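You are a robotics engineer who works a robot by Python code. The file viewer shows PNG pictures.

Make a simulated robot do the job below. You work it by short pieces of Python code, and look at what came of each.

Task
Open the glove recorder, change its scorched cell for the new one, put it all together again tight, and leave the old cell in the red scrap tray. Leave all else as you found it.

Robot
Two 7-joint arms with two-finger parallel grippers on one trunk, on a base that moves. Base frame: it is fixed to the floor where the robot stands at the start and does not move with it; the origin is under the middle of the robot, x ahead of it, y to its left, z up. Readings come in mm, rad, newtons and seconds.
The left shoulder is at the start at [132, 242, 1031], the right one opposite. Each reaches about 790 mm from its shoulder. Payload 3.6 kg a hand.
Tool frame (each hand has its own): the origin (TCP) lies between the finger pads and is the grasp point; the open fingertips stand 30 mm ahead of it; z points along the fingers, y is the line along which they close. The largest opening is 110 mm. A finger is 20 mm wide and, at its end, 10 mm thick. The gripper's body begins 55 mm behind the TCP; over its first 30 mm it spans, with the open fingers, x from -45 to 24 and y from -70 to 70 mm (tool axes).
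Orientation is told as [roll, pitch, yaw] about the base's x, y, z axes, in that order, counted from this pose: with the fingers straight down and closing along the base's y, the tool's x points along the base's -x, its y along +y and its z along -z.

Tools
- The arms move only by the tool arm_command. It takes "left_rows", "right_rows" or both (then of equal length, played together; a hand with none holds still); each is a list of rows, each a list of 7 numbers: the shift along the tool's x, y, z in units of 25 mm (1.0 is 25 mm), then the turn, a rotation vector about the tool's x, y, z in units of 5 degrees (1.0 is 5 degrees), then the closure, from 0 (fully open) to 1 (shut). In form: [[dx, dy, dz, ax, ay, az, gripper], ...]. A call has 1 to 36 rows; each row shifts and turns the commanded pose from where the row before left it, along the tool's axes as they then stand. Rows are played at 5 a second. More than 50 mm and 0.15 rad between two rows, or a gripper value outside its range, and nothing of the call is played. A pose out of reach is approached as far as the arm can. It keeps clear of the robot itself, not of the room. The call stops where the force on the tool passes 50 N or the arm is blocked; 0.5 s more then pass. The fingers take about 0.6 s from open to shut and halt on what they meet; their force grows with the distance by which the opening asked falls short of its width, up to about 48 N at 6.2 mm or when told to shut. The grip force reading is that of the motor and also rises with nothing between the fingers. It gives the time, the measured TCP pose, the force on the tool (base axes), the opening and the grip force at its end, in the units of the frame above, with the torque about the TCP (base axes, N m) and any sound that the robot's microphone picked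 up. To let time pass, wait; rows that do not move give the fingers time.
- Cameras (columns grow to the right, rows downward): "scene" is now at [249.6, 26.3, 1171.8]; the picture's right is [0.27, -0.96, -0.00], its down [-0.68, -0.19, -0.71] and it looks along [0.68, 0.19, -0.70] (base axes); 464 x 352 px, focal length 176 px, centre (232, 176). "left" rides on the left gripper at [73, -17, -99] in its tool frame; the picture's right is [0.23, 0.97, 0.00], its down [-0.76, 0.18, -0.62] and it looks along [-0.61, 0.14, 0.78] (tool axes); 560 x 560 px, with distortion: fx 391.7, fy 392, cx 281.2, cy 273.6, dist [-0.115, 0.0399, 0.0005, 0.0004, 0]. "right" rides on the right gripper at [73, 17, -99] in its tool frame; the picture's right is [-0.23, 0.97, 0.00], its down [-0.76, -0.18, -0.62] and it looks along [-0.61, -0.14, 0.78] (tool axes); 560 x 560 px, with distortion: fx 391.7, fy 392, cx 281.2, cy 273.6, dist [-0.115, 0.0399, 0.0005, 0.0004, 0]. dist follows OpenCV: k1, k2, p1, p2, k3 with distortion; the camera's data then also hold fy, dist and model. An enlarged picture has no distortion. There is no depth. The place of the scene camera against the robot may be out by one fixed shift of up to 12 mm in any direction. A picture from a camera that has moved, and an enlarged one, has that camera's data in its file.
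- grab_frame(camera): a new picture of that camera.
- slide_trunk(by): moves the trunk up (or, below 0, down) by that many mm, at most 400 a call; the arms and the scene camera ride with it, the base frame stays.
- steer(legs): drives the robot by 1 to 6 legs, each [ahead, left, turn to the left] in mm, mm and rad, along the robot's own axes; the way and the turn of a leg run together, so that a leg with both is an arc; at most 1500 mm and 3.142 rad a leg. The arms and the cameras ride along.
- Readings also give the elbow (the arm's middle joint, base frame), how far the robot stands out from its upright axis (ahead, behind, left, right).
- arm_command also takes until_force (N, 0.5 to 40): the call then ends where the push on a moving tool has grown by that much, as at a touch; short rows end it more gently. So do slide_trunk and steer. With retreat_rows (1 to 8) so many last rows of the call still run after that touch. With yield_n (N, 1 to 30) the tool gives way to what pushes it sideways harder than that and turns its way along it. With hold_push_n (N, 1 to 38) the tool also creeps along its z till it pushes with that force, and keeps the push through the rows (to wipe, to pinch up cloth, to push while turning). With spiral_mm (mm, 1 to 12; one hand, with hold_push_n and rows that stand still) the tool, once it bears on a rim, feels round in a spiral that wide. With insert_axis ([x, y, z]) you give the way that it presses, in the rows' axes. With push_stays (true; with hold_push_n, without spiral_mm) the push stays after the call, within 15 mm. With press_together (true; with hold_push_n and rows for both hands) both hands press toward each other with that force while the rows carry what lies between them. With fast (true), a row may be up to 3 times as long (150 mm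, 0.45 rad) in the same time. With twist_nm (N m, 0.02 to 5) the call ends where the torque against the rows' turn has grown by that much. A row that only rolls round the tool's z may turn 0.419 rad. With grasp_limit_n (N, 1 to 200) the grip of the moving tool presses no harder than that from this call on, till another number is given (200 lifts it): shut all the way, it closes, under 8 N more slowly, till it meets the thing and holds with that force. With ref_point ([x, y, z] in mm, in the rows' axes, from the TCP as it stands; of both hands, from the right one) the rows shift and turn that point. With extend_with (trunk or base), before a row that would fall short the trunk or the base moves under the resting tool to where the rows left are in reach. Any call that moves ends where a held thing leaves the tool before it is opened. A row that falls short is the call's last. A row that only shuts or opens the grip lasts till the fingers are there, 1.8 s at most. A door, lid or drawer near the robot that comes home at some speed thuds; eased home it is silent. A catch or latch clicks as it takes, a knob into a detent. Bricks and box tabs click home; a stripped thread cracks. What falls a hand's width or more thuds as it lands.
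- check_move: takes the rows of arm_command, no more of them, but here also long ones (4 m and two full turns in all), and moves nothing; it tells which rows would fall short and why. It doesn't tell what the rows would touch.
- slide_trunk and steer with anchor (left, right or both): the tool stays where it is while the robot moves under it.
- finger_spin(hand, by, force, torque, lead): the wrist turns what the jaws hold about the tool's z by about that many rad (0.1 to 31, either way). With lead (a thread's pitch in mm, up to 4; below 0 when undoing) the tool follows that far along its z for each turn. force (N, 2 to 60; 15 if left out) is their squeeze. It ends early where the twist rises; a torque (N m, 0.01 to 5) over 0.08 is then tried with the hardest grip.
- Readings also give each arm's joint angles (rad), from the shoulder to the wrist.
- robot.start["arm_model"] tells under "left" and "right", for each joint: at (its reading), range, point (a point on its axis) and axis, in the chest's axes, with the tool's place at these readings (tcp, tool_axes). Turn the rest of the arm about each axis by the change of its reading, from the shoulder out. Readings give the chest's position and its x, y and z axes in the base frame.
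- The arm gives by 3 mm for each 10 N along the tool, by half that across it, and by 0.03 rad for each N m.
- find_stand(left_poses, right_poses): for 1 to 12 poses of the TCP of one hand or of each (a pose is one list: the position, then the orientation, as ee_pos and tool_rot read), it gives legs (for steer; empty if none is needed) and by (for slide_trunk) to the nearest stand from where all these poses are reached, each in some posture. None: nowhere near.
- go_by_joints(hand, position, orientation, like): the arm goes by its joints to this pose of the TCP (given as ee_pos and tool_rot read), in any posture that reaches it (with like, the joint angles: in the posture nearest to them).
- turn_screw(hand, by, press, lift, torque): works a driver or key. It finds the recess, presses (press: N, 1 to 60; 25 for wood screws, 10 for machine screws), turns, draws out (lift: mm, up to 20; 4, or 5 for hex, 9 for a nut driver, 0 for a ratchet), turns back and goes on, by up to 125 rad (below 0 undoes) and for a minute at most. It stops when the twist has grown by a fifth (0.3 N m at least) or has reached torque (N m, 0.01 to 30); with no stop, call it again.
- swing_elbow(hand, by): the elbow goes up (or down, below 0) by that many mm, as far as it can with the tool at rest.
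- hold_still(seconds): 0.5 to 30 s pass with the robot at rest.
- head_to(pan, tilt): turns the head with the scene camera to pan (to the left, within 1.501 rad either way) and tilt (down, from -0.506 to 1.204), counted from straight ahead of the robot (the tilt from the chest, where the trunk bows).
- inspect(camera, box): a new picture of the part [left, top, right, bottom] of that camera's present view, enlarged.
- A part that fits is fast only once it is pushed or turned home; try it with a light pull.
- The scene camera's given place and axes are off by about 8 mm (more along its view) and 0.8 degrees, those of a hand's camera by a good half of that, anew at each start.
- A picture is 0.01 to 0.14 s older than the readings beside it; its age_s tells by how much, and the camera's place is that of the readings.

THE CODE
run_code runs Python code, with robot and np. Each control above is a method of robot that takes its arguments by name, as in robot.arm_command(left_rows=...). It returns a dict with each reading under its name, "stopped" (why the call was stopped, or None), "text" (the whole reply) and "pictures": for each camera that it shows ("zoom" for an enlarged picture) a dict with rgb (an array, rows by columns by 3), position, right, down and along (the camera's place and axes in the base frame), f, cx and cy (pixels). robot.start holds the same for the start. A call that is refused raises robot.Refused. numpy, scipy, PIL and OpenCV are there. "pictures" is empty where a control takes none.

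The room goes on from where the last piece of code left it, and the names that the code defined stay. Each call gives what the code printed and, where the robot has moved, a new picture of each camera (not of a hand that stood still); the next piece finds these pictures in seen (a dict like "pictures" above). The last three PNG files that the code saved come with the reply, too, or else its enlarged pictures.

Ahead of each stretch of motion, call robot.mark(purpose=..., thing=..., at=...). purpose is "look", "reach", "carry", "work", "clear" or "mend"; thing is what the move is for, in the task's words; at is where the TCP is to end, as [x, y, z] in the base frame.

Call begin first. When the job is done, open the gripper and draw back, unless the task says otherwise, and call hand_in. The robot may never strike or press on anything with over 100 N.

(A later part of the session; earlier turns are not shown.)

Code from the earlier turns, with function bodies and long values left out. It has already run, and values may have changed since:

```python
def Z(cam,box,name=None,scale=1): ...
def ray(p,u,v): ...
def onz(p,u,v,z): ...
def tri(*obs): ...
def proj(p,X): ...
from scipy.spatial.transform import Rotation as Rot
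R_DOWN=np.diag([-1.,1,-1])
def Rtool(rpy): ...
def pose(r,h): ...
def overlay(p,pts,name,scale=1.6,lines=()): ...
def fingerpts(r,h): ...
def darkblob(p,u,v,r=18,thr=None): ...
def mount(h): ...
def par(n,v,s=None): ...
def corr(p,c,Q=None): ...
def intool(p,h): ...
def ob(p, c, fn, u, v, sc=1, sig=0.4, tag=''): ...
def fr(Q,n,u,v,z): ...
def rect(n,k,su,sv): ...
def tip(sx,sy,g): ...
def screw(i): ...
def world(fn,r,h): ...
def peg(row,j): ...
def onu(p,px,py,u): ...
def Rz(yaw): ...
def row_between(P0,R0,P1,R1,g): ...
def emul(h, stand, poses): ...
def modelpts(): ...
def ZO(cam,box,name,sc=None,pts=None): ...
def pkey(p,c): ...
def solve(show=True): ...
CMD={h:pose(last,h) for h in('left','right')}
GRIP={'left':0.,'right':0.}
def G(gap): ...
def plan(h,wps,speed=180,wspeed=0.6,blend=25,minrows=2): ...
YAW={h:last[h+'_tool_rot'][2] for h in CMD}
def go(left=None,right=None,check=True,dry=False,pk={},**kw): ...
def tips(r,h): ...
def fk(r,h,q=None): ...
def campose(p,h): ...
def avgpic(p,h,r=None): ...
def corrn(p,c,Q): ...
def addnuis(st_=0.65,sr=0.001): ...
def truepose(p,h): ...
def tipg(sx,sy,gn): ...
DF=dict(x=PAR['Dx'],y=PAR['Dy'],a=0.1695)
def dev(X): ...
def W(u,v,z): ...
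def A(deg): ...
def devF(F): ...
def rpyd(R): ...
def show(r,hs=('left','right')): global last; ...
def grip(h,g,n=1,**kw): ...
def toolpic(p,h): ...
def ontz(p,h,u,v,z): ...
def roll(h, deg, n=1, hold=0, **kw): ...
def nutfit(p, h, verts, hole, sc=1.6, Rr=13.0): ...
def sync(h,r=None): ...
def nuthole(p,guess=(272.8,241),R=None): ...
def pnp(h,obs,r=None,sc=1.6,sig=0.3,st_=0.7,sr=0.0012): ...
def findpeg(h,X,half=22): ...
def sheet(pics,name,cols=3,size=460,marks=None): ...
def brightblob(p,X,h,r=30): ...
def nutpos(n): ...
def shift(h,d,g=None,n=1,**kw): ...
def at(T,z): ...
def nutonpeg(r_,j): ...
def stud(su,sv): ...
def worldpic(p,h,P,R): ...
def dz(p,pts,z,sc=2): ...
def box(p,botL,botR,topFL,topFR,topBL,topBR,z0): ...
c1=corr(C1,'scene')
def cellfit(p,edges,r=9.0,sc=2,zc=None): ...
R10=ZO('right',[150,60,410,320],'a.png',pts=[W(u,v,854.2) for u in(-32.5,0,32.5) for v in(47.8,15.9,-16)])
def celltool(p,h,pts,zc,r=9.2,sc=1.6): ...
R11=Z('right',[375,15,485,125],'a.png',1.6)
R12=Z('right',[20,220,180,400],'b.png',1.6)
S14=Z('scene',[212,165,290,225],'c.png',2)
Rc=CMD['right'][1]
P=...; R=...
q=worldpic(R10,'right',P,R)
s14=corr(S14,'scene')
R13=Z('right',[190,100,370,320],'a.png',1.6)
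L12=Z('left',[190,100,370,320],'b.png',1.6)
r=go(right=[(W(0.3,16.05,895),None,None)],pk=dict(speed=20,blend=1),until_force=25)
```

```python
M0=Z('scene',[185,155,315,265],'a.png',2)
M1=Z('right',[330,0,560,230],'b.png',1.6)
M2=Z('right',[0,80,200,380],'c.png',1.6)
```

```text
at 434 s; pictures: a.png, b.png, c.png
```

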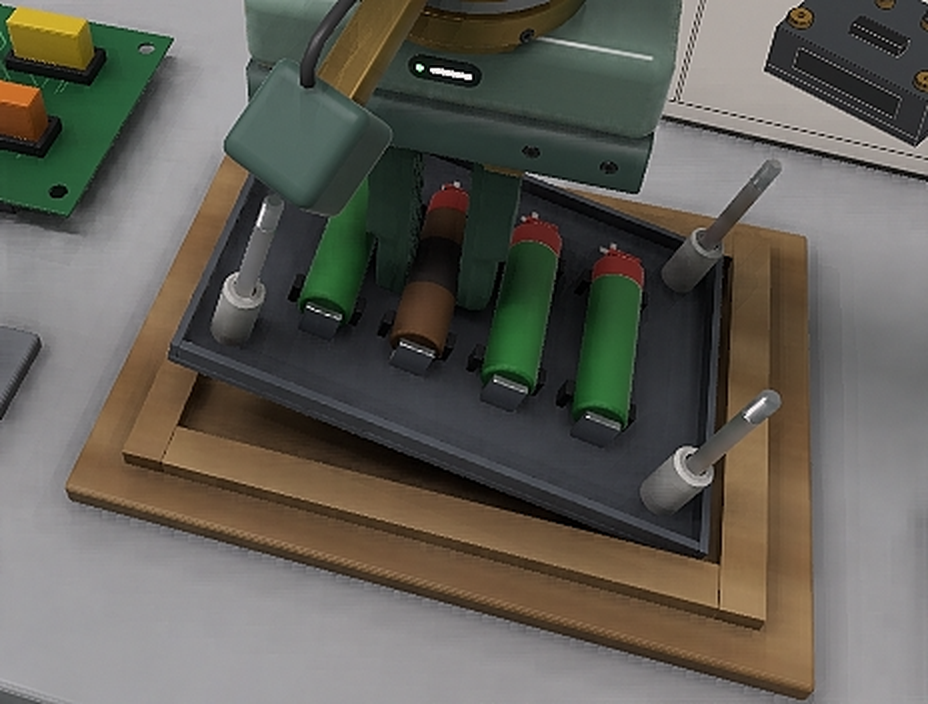

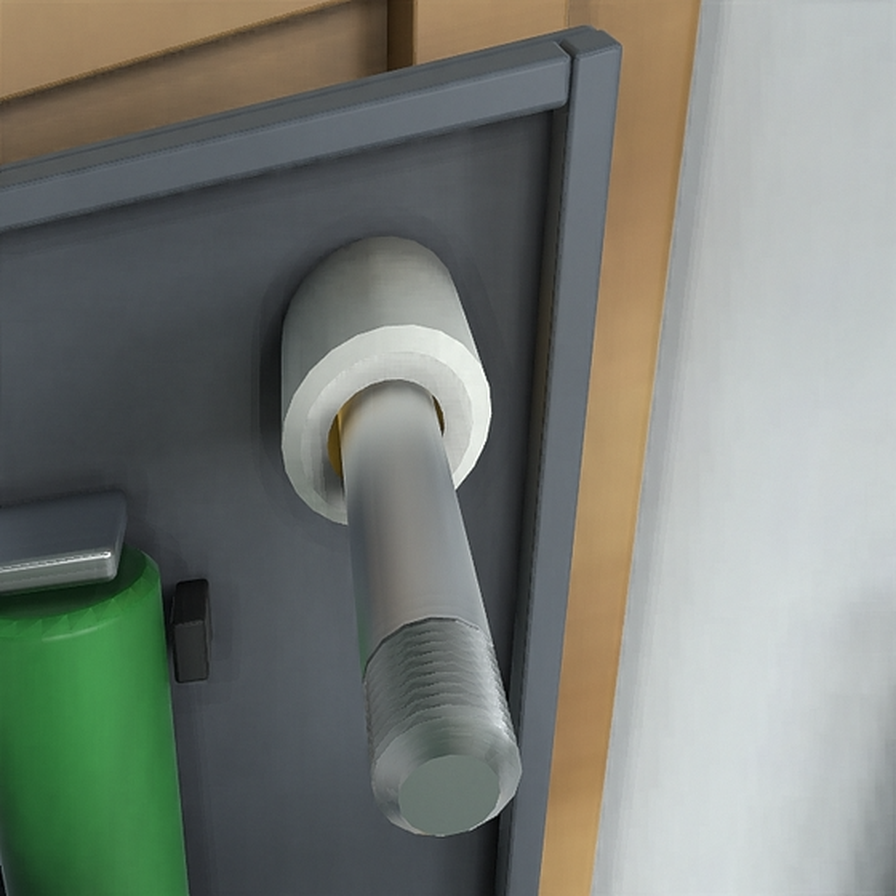

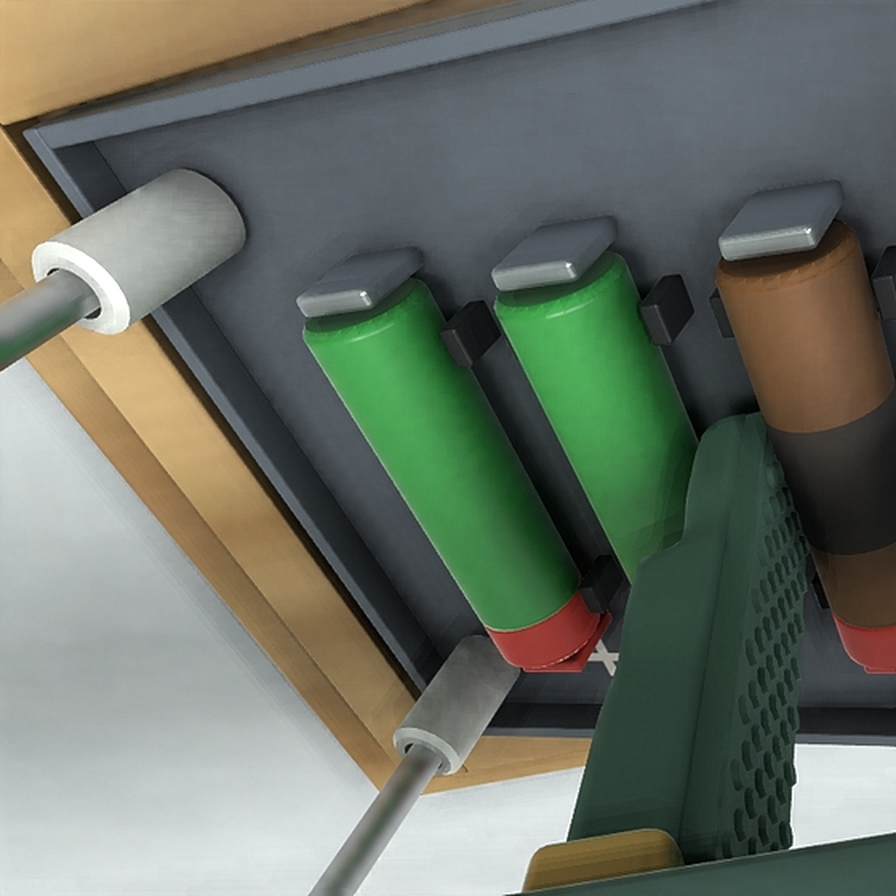

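```python
m0=corr(M0,'scene');print('frame inner',dz(m0,((178,428),(720,563)),836.8))
robot.mark(purpose='mend',thing='base of the glove recorder, back into its nest',at=list(W(0.3,16,868.8)))
r=go(right=[(W(0.3,15.6,880),None,None),(W(0.3,15.7,872),None,None),(W(0.3,16.05,868.5),None,None)],pk=dict(speed=14,blend=1),until_force=9)
M3=ZO('scene',[185,155,315,265],'a.png',pts=[stud(a_,b_) for a_ in(1,-1) for b_ in(1,-1)])
```

```text
frame inner [[-62.8, 89.1, 836.8], [-61.5, -89.3, 836.8]]
t 436.4 stopped: None
right dev [  1.7  15.8 869. ] rot [-0.23 -0.34 -0.03] F [-1.4 -0.3 -2.4] T [ 0.01 -0.    0.13] gap 16.6 gf 35.5 q [ 2.25  0.01 -1.88  1.57 -1.65  1.53 -2.14]
 err right [ 1.4 -0.3  0.5]
at 436 s; pictures: scene, right, a.png
```

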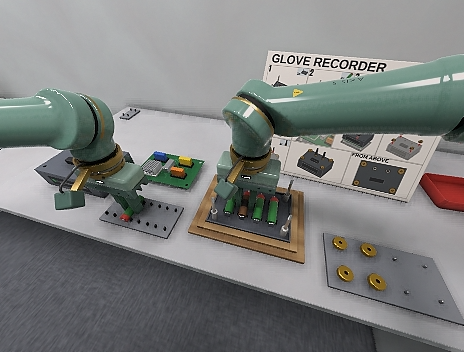

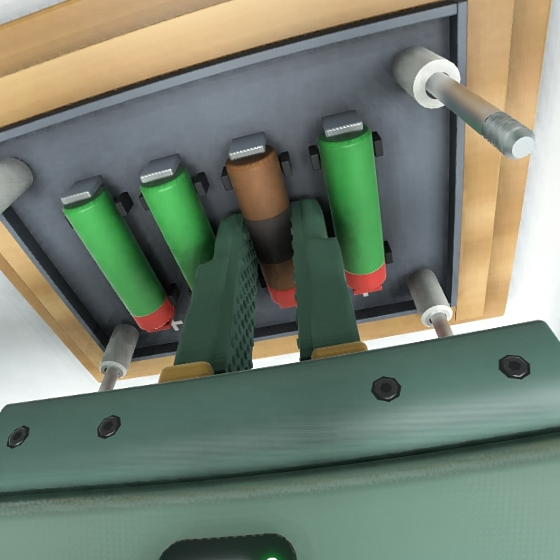

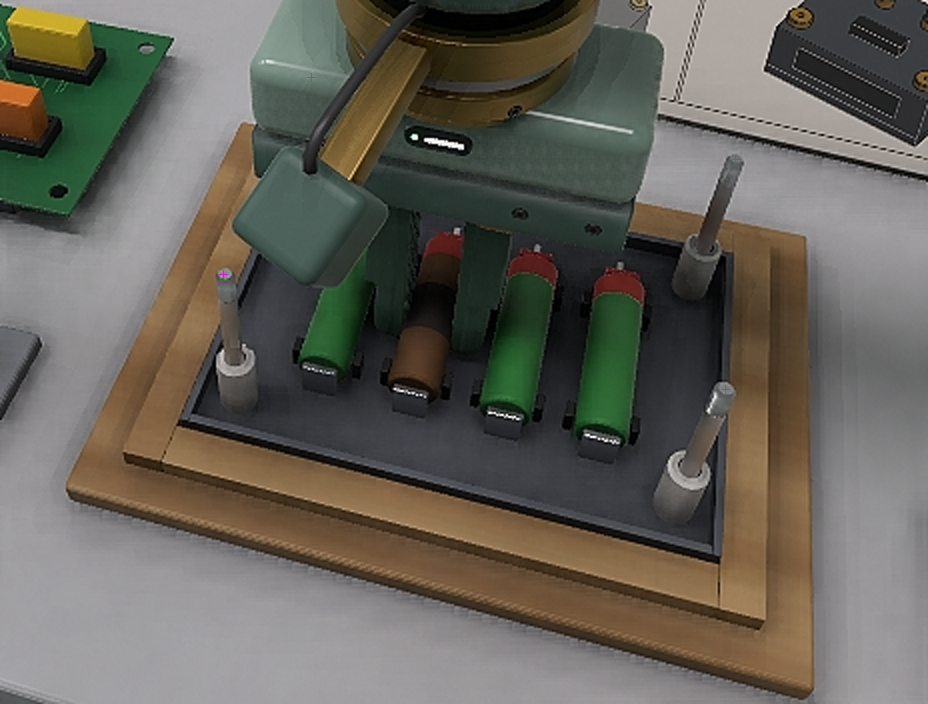

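```python
MD=Rot.from_euler('z',DF['a']).as_matrix()
def Rlean(e,az=0,spin=0):
    """tool z points to -v and down by e deg, turned by az about the vertical; spin 0: camera toward robot, +90 camera up"""
    R=Rot.from_euler('z',az,degrees=True).as_matrix()@Rot.from_euler('x',-(90-e),degrees=True).as_matrix()@Rot.from_euler('z',spin,degrees=True).as_matrix()@R_DOWN
    return MD@R
def plan2(h,wps,speed=150,wspeed=0.6,blend=15):
    P0,R0=CMD[h];S=[(P0,R0,GRIP[h])]
    for P,R,g in wps: S.append((P,S[-1][1] if R is None else R,S[-1][2] if g is None else g))
    Rm=S[len(S)//2][1]
    S=np.array([np.r_[P,Rot.from_matrix(R@Rm.T).as_rotvec(),g] for P,R,g in S])
    seg=np.array([max(np.linalg.norm(b[:3]-a_[:3])/speed,np.linalg.norm(b[3:6]-a_[3:6])/wspeed,abs(b[6]-a_[6])*0.7,1e-3) for a_,b in zip(S[:-1],S[1:])])
    T=np.r_[0,np.cumsum(seg)];dt=0.01;tt=np.arange(0,T[-1]+dt,dt);X=np.array([np.interp(tt,T,S[:,i]) for i in range(7)]).T
    w=max(3,int(2*blend/speed/dt));Xp=np.vstack([np.repeat(X[:1],w,0),X,np.repeat(S[-1:],w,0)])
    X=np.array([np.convolve(Xp[:,i],np.ones(w)/w,'valid') for i in range(7)]).T
    n=max(2,int(np.ceil(len(X)*dt/0.2)));idx=np.linspace(0,len(X)-1,n+1)[1:]
    X=np.array([np.interp(idx,np.arange(len(X)),X[:,i]) for i in range(7)]).T
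    rows=[];Pp,Rp=P0,R0
    for x in X:
        R=Rot.from_rotvec(x[3:6]).as_matrix()@Rm;rows.append([float(t) for t in row_between(Pp,Rp,x[:3],R,float(np.clip(x[6],0,1)))]);Pp,Rp=x[:3],R
    return rows,(Pp,Rp),float(np.clip(X[-1][6],0,1))
def tcp_for_tip(tipdev,R): return W(*tipdev)-R@np.array([0,0,30.])
for e,az,spin in((30,0,0),(25,0,0),(30,10,0),(30,0,45),(35,0,90),(30,0,90),(35,0,-90)):
    R=Rlean(e,az,spin)
    wps=[(W(-74.5,260.2,905),None,None),(tcp_for_tip((-22,130,900),R),R,1.),(tcp_for_tip((-22,49,875),R),None,None),(tcp_for_tip((-22,49,857),R),None,None)]
    rows,_,_=plan2('left',wps)
    print((e,az,spin),(MD.T@R).round(2).T.tolist(),len(rows),robot.check_move(left_rows=rows)['text'])
```

```text
(30, 0, 0) [[-1.0, -0.0, 0.0], [-0.0, 0.5, -0.87], [-0.0, -0.87, -0.5]] 15 every row is in reach
(25, 0, 0) [[-1.0, -0.0, 0.0], [0.0, 0.42, -0.91], [-0.0, -0.91, -0.42]] 16 every row is in reach
(30, 10, 0) [[-0.98, -0.17, 0.0], [-0.09, 0.49, -0.87], [0.15, -0.85, -0.5]] 15 every row is in reach
(30, 0, 45) [[-0.71, -0.35, 0.61], [-0.71, 0.35, -0.61], [-0.0, -0.87, -0.5]] 17 every row is in reach
(35, 0, 90) [[-0.0, -0.57, 0.82], [-1.0, 0.0, -0.0], [0.0, -0.82, -0.57]] 21 every row is in reach
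(30, 0, 90) [[-0.0, -0.5, 0.87], [-1.0, 0.0, -0.0], [-0.0, -0.87, -0.5]] 22 every row is in reach
(35, 0, -90) [[-0.0, 0.57, -0.82], [1.0, 0.0, -0.0], [0.0, -0.82, -0.57]] 21 every row is in reach
at 436 s; pictures: scene
```

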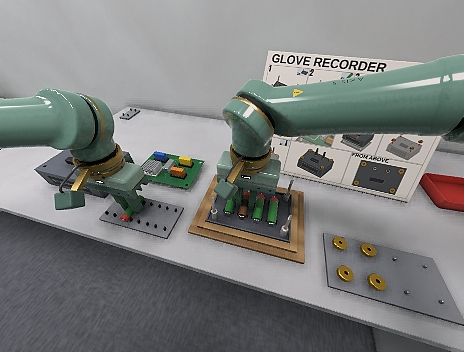

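```python
def go2(h,wps,pk={},**kw):
    rows,pz,g=plan2(h,wps,**pk)
    t=robot.check_move(**{h+'_rows':rows})['text']
    if 'every row is in reach' not in t: print('NOT MOVED',t);raise RuntimeError('reach')
    r=robot.arm_command(**{h+'_rows':rows},**kw);CMD[h]=pz;GRIP[h]=g;show(r,[h])
    print(' err',h,(dev(pose(r,h)[0])-dev(pz[0])).round(1));return r
RL=Rlean(30)
NEWCELL=dict(cmd=CMD['left'])
robot.mark(purpose='mend',thing='base of the glove recorder, to hold it down',at=list(tcp_for_tip((-23.5,45,859),RL)))
r=grip('left',G(26))
r=go2('left',[(W(-74.5,260.2,900),None,None),(tcp_for_tip((-23.5,140,900),RL),RL,1.),(tcp_for_tip((-23.5,58,876),RL),None,None)],pk=dict(speed=130,blend=14))
M4=ZO('scene',[170,150,290,240],'a.png',pts=[stud(a_,b_) for a_ in(1,-1) for b_ in(1,-1)])
```

```text
t 437.0 stopped: None
left dev [-74.4 261.3 861. ] rot [ 0.06  0.4  -0.2 ] F [ 0.   0.2 -0.1] T [0.01 0.03 0.01] gap 25.5 gf 0.1 q [ 2.36  1.27 -2.01  2.33  2.25 -1.8   1.58]
left_mean force: [0.02, 0.13, -0.41] | right_mean force: [-1.41, -0.53, -2.53]
{'left_mean force': [0.02, 0.13, -0.41], 'right_mean force': [-1.41, -0.53, -2.53]}
t 440.4 stopped: None
left dev [-22.9  83.  892. ] rot [-59.99   0.11  -0.09] F [-0.  -0.2 -0.5] T [-0.    0.03  0.01] gap 0.0 gf 9.7 q [ 2.    1.14 -1.85  2.14  2.62 -0.74  0.65]
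 err left [ 0.6 -1.   1. ]
at 440 s; pictures: scene, left, a.png
```

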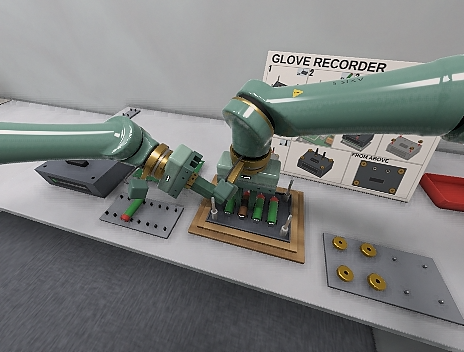

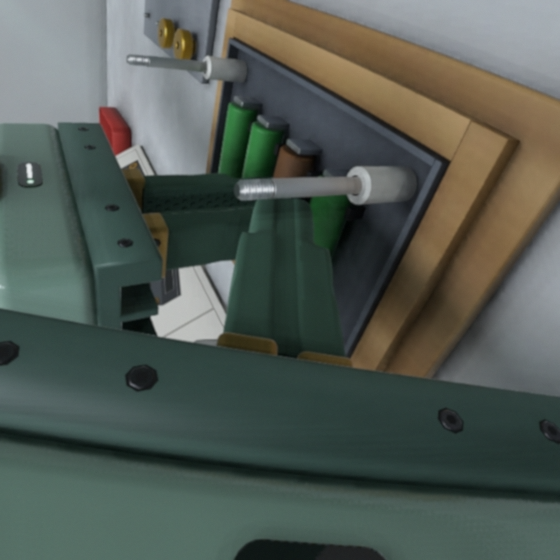

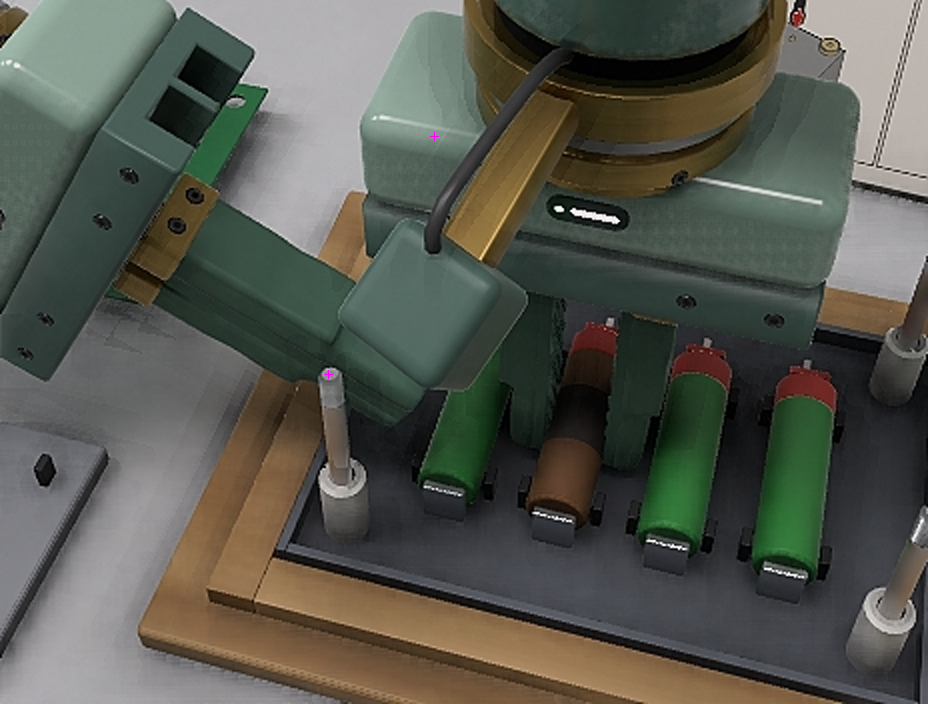

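```python
r=go2('left',[(tcp_for_tip((-23.5,45.5,866),RL),None,None),(tcp_for_tip((-23.5,45.5,853.5),RL),None,None)],pk=dict(speed=14,blend=1),until_force=18)
show(r,['right'])
M5=ZO('scene',[190,165,280,235],'a.png',pts=[stud(a_,b_) for a_ in(1,-1) for b_ in(1,-1)])
print(dev(pose(r,'left')[0]+pose(r,'left')[1]@[0,0,30]))
```

```text
t 443.0 stopped: None
left dev [-22.4  73.5 873.4] rot [-60.56  -0.23  -0.14] F [-1.   5.4 14.2] T [-0.2  -0.09 -0.08] gap 0.0 gf 9.8 q [ 1.97  1.1  -1.88  2.13  2.6  -0.66  0.58]
 err left [1.1 2.  4.9]
t 443.0 stopped: None
right dev [  1.7  15.9 869. ] rot [-0.11 -0.4  -0.09] F [ 0.1 -0.7 -3. ] T [-0.02  0.05 -0.01] gap 16.6 gf 35.3 q [ 2.25  0.01 -1.88  1.56 -1.65  1.53 -2.14]
[-22.43  47.34 858.66]
at 443 s; pictures: scene, left, a.png
```

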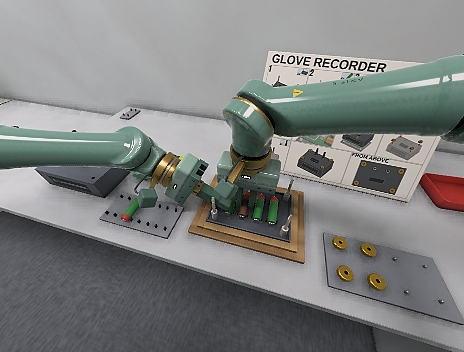

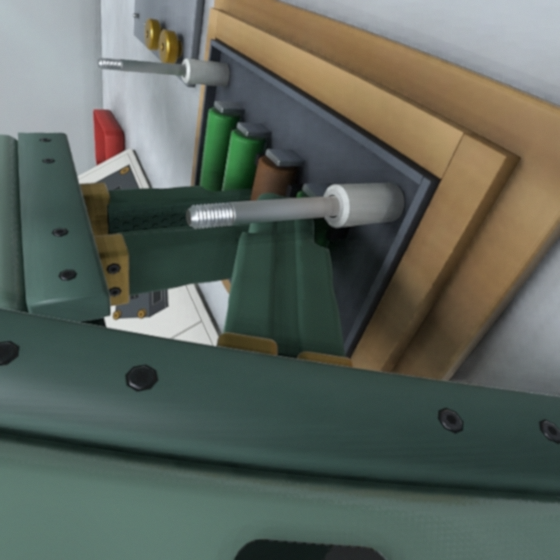

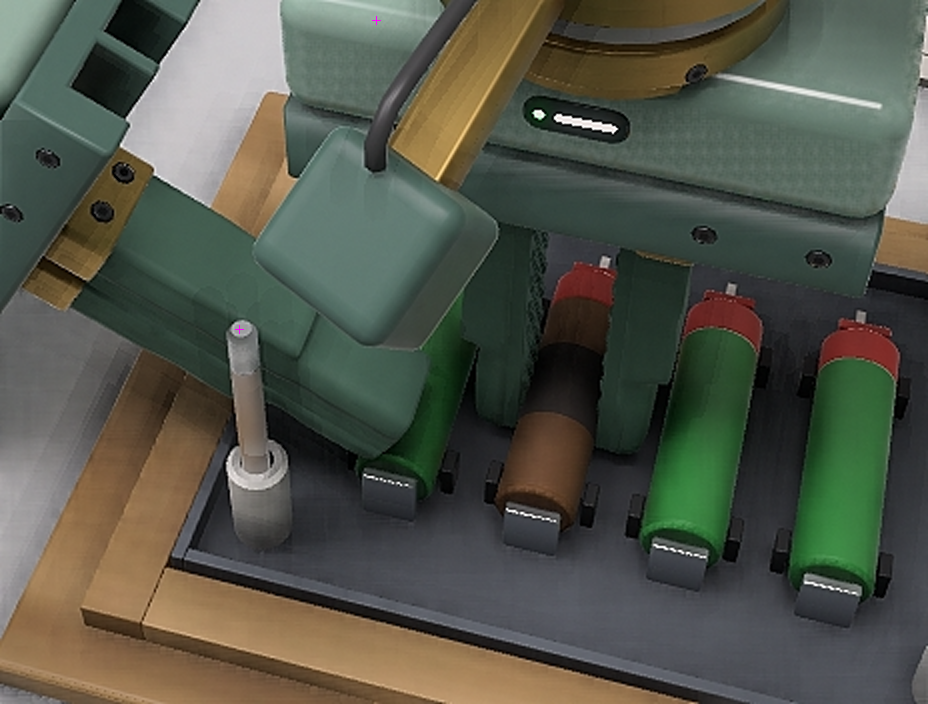

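```python
robot.mark(purpose='work',thing='scorched cell',at=list(W(0.3,16,895)))
r=go(right=[(W(0.3,16.05,875),None,None)],pk=dict(speed=8,blend=0.5),until_force=14)
show(r,['left'])
M6=ZO('scene',[200,165,305,245],'a.png',pts=[stud(a_,b_) for a_ in(1,-1) for b_ in(1,-1)])
R15=Z('right',[190,100,370,320],'b.png',1.6)
```

```text
t 444.5 stopped: None
right dev [ -1.1  16.  876.8] rot [-0.06 -0.52 -0.09] F [ 1.1  1.1 -0.8] T [ 0.04 -0.02  0.04] gap 16.6 gf 35.3 q [ 2.26  0.01 -1.87  1.57 -1.64  1.54 -2.14]
heard: pop
{'heard': 'pop'}
 err right [-1.4 -0.1  1.8]
t 444.5 stopped: None
left dev [-22.6  73.7 873.2] rot [-60.5   -0.17  -0.09] F [-0.4  4.2 14.2] T [-0.17 -0.   -0.02] gap 0.0 gf 8.9 q [ 1.97  1.1  -1.88  2.13  2.6  -0.66  0.59]
heard: pop
{'heard': 'pop'}
at 445 s; pictures: scene, right, a.png, b.png
```

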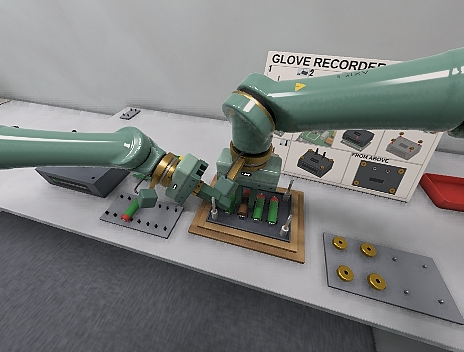

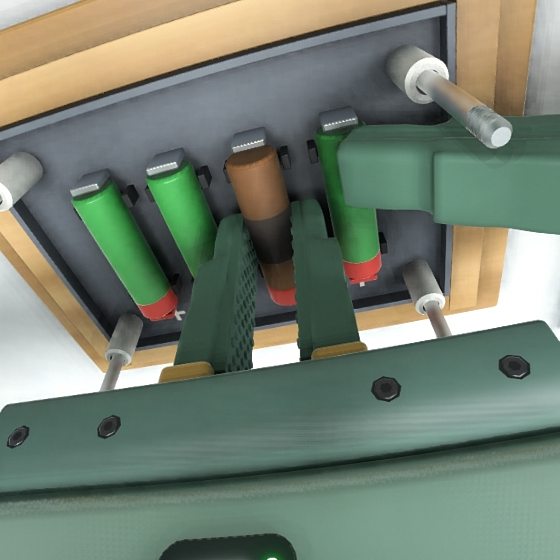

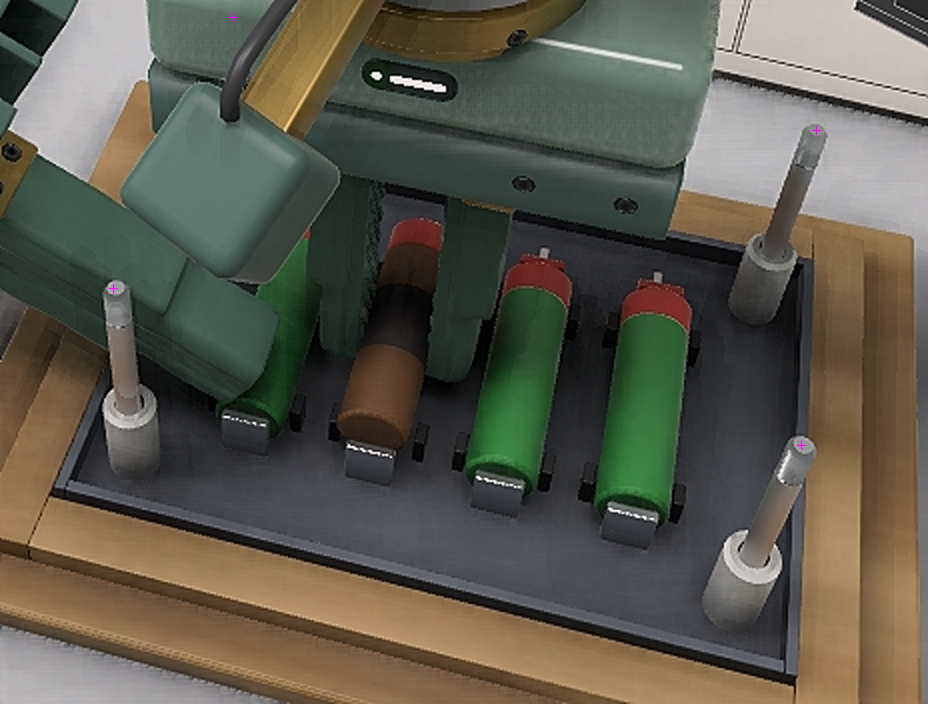

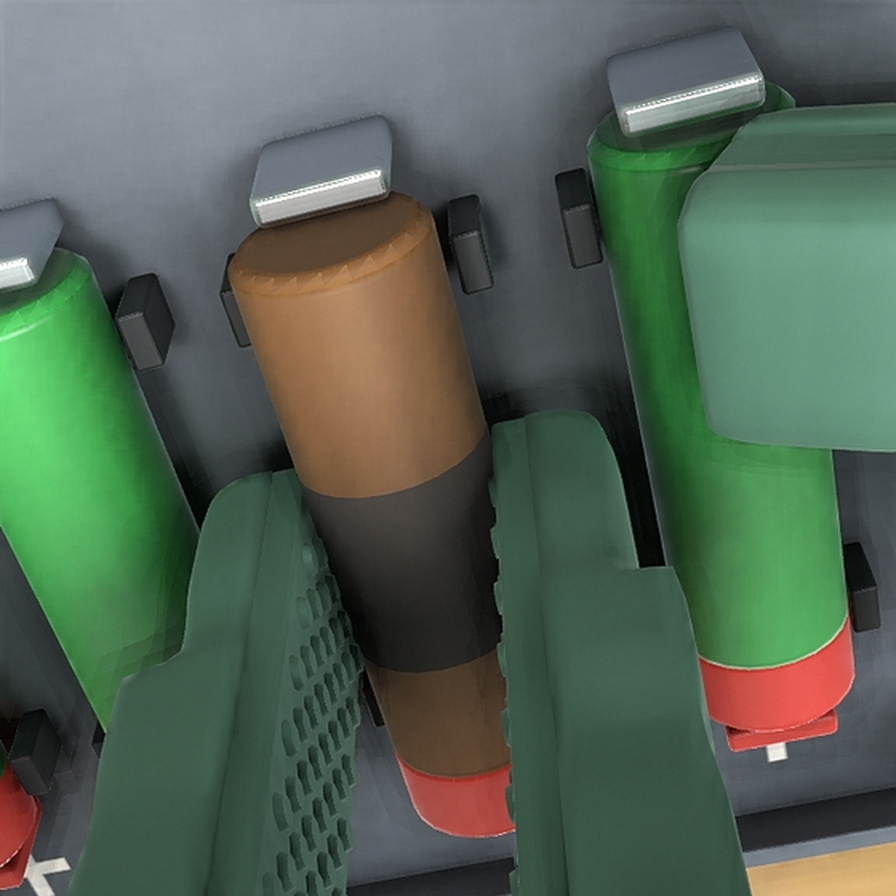

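```python
def run(pl,**kw):
    """pl: {hand:(rows,pose,grip)}"""
    n=max(len(p[0]) for p in pl.values())
    args={h+'_rows':p[0]+[[0,0,0,0,0,0,p[2]]]*(n-len(p[0])) for h,p in pl.items()}
    t=robot.check_move(**args)['text']
    if 'every row is in reach' not in t: print('NOT MOVED',t);raise RuntimeError('reach')
    r=robot.arm_command(**args,**kw)
    for h,p in pl.items():
        CMD[h]=p[1];GRIP[h]=p[2]
        y=Rot.from_matrix(p[1][1]@R_DOWN.T).as_euler('xyz')[2];YAW[h]=y+2*np.pi*np.round((YAW[h]-y)/(2*np.pi))
    show(r,list(pl))
    for h in pl: print(' err',h,(dev(pose(r,h)[0])-dev(CMD[h][0])).round(1))
    return r
robot.mark(purpose='carry',thing='scorched cell to the red scrap tray',at=list(W(180,-490,858)))
R0_=Rz(A(0))
pl_l=plan2('left',[(tcp_for_tip((-23.5,48,868),RL),None,None),(tcp_for_tip((-23.5,62,880),RL),None,None),(tcp_for_tip((-23.5,140,902),RL),RL,None),(W(-74.5,260.2,905),R0_,G(26)),(W(-74.5,260.2,885),None,None),(W(-74.5,260.2,861),None,None)],speed=110,blend=9)
pl_r=plan2('right',[(W(0.3,16,965),None,None),(W(40,-330,975),Rz(A(-35)),None),(W(175,-487,950),Rz(A(-45)),None),(W(178,-490,905),None,None)],speed=180,blend=20)
r=run({'left':pl_l,'right':pl_r})
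T0=ZO('right',[60,20,500,400],'a.png',pts=[W(u,v,850) for u in(130,230) for v in(-425,-555)])
L14=Z('left',[190,100,370,320],'b.png',1.6)
C3=ZO('scene',[200,165,305,245],'c.png',pts=[stud(a_,b_) for a_ in(1,-1) for b_ in(1,-1)])
```

```text
t 449.2 stopped: None
left dev [-73.3 260.  861.1] rot [-0.11  0.23 -0.26] F [-0.1 -0.1 -0.8] T [ 0.02 -0.03 -0.01] gap 25.7 gf 0.1 q [ 2.37  1.28 -2.    2.34  2.26 -1.81  1.58]
right dev [ 177.2 -491.2  905.3] rot [  0.34  -0.11 -44.95] F [-0.2 -0.5 -0.4] T [ 0.01  0.01 -0.02] gap 16.6 gf 35.0 q [ 2.26  0.7  -2.19  0.8  -1.67  1.81 -2.92]
 err left [ 1.2 -0.2  0.1]
 err right [-0.8 -1.2  0.3]
at 449 s; pictures: scene, right, left, a.png, b.png, c.png
```

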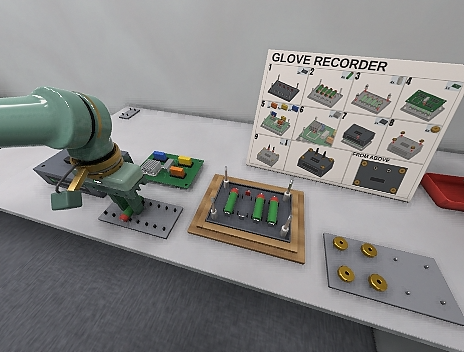

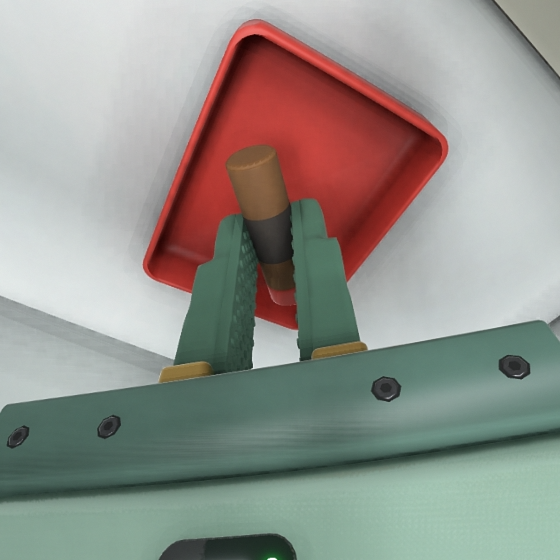

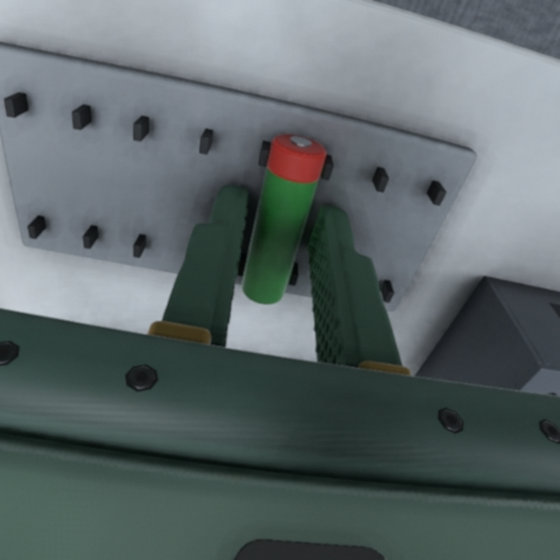

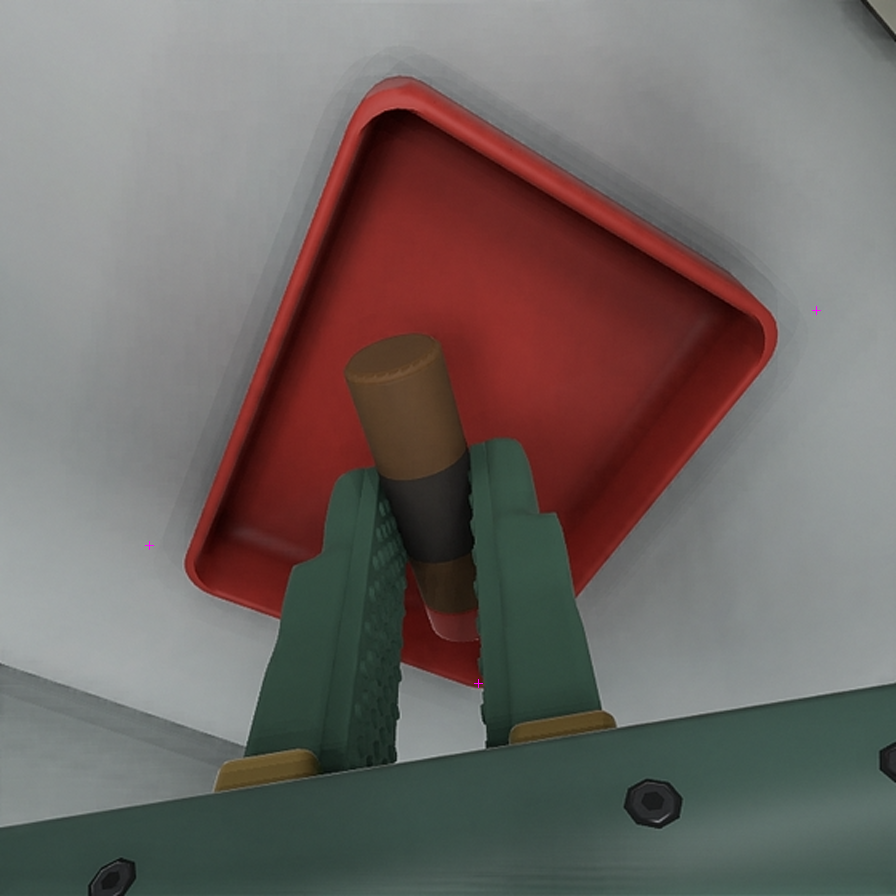

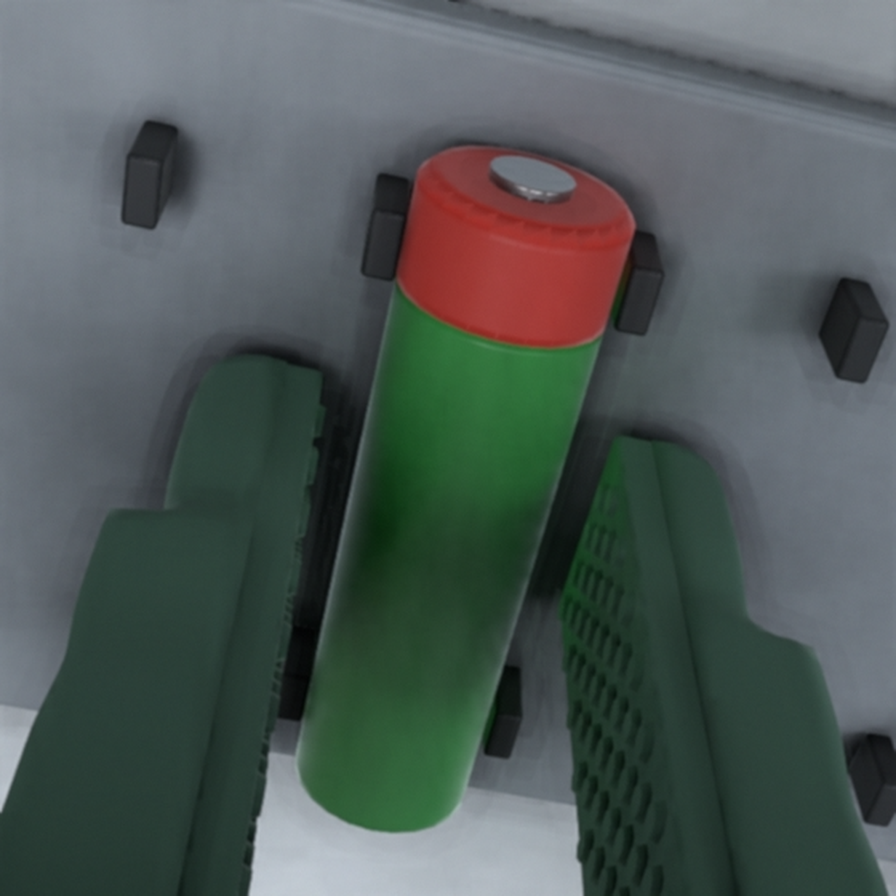

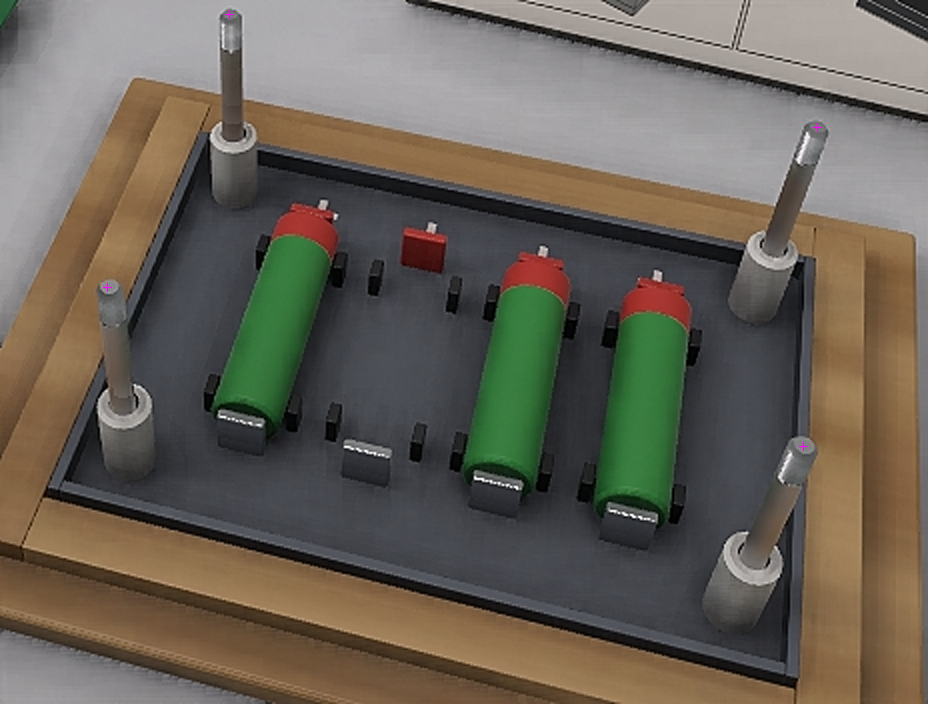

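```python
t0=corr(avgpic(T0,'right'),'right')
print(dz(t0,((395,80),(778,330),(185,572)),845,1.6))
r=go(right=[(W(180,-492,872),A(-50),None)],pk=dict(speed=70,blend=6))
r=go(right=[(W(180,-492,850),None,None)],pk=dict(speed=18,blend=1),until_force=3.5)
```

```text
[[135.8, -436.0, 845.0], [229.4, -432.2, 845.0], [140.7, -563.5, 845.0]]
t 450.5 stopped: None
right dev [ 178.3 -493.8  872. ] rot [  0.11   0.11 -50.05] F [0.4 0.  0.5] T [ 0.01 -0.02  0.  ] gap 16.6 gf 35.9 q [ 2.18  0.7  -2.17  0.79 -1.66  1.75 -2.81]
 err right [-1.7 -1.8  0. ]
t 452.2 stopped: stopped in row 6 (right hand): the force on the tool changed by as much as was asked; the commanded pose now lies on the row's line, as far along as the tool got
right dev [ 179.5 -494.1  857.7] rot [  0.11   0.11 -50.05] F [ 0.  -0.3 -0.1] T [0.01 0.01 0.  ] gap 16.6 gf 34.6 q [ 2.16  0.7  -2.15  0.79 -1.66  1.72 -2.8 ]
stopped in row 6 (right hand): the force on the tool changed by as much as was asked; the commanded pose now lies on the row's line, as far along as the tool got
{'stopped in row 6 (right hand)': "the force on the tool changed by as much as was asked; the commanded pose now lies on the row's line, as far along as the tool got"}
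 err right [-0.5 -2.1  7.7]
at 452 s; pictures: scene, right
```

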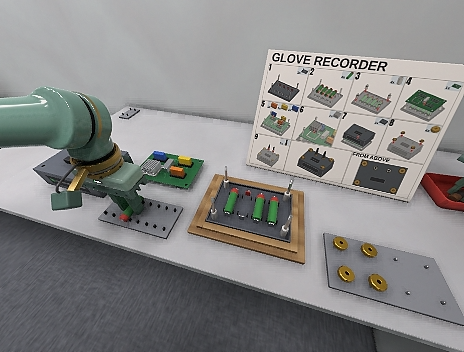

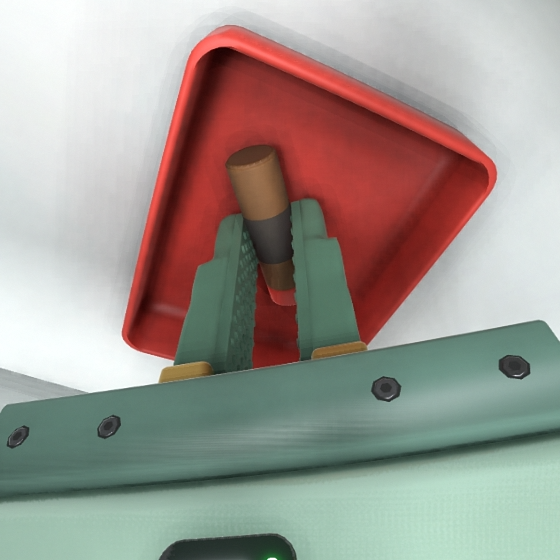

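```python
CMD['right']=(W(180,-492.5,857.5),CMD['right'][1])
robot.mark(purpose='clear',thing='scorched cell in the red scrap tray',at=list(W(180,-492,930)))
r=robot.arm_command(left_rows=[[0,0,0,0,0,0,1.]]*2,right_rows=[[0,0,0,0,0,0,G(30)]]*2);GRIP['left']=1.;GRIP['right']=G(30);show(r)
L15=Z('left',[190,100,370,320],'a.png',1.6)
robot.mark(purpose='carry',thing='new cell into the glove recorder',at=list(W(0,16,869)))
YAW['left']=A(0)
r=go(left=[(W(-74.5,260.2,895),None,None),(W(-40,150,965),A(-95),None),(W(0,16,960),A(-178),None),(W(0,16,892),A(-180),None)],
     right=[(W(180,-492,935),None,None),(W(60,-380,960),A(-55),G(38)),(W(-60,-260,960),A(-60),None)],pk=dict(blend=15,wspeed=0.68))
L16=ZO('left',[170,80,410,340],'b.png',pts=[W(u,v,848) for u in(-33.3,34) for v in(54,42,22,10,-10,-22)])
C4=ZO('scene',[205,165,295,240],'c.png',pts=[stud(a_,b_) for a_ in(1,-1) for b_ in(1,-1)])
print(dev(campose(L16,'left')[0]))
```

```text
t 453.0 stopped: None
left dev [-73.  259.8 861.3] rot [-0.11  0.34 -0.26] F [-0.7  1.   1.6] T [ 0.04 -0.02  0.06] gap 16.5 gf 35.6 q [ 2.37  1.28 -2.    2.33  2.26 -1.81  1.58]
right dev [ 179.2 -493.6  857.4] rot [  0.11   0.11 -50.05] F [ 0.9 -0.2  0.4] T [-0.01  0.01  0.03] gap 30.7 gf 0.1 q [ 2.16  0.7  -2.15  0.79 -1.66  1.72 -2.79]
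left_mean force: [-0.34, 0.03, 0.97] | right_mean force: [-0.06, -0.08, -0.01]
{'left_mean force': [-0.34, 0.03, 0.97], 'right_mean force': [-0.06, -0.08, -0.01]}
t 458.8 stopped: None
left dev [ -1.7  16.7 889.5] rot [   0.06   -0.23 -180.45] F [ 0.3  0.  -0.2] T [ 0.02  0.01 -0.01] gap 16.5 gf 35.7 q [ 1.81  0.39 -1.3   1.87  2.41 -2.3  -0.83]
right dev [ -59.8 -260.5  960.9] rot [  0.    -0.11 -60.02] F [ 0.1 -0.5 -0.1] T [-0.02 -0.04 -0.04] gap 38.1 gf 0.0 q [ 2.59  0.94 -1.91  2.21 -1.7   1.85 -1.48]
 err left [-1.7  0.7 -2.5]
 err right [ 0.2 -0.5  0.9]
[ -2.34  16.04 890.25]
at 459 s; pictures: scene, right, left, a.png, b.png, c.png
```

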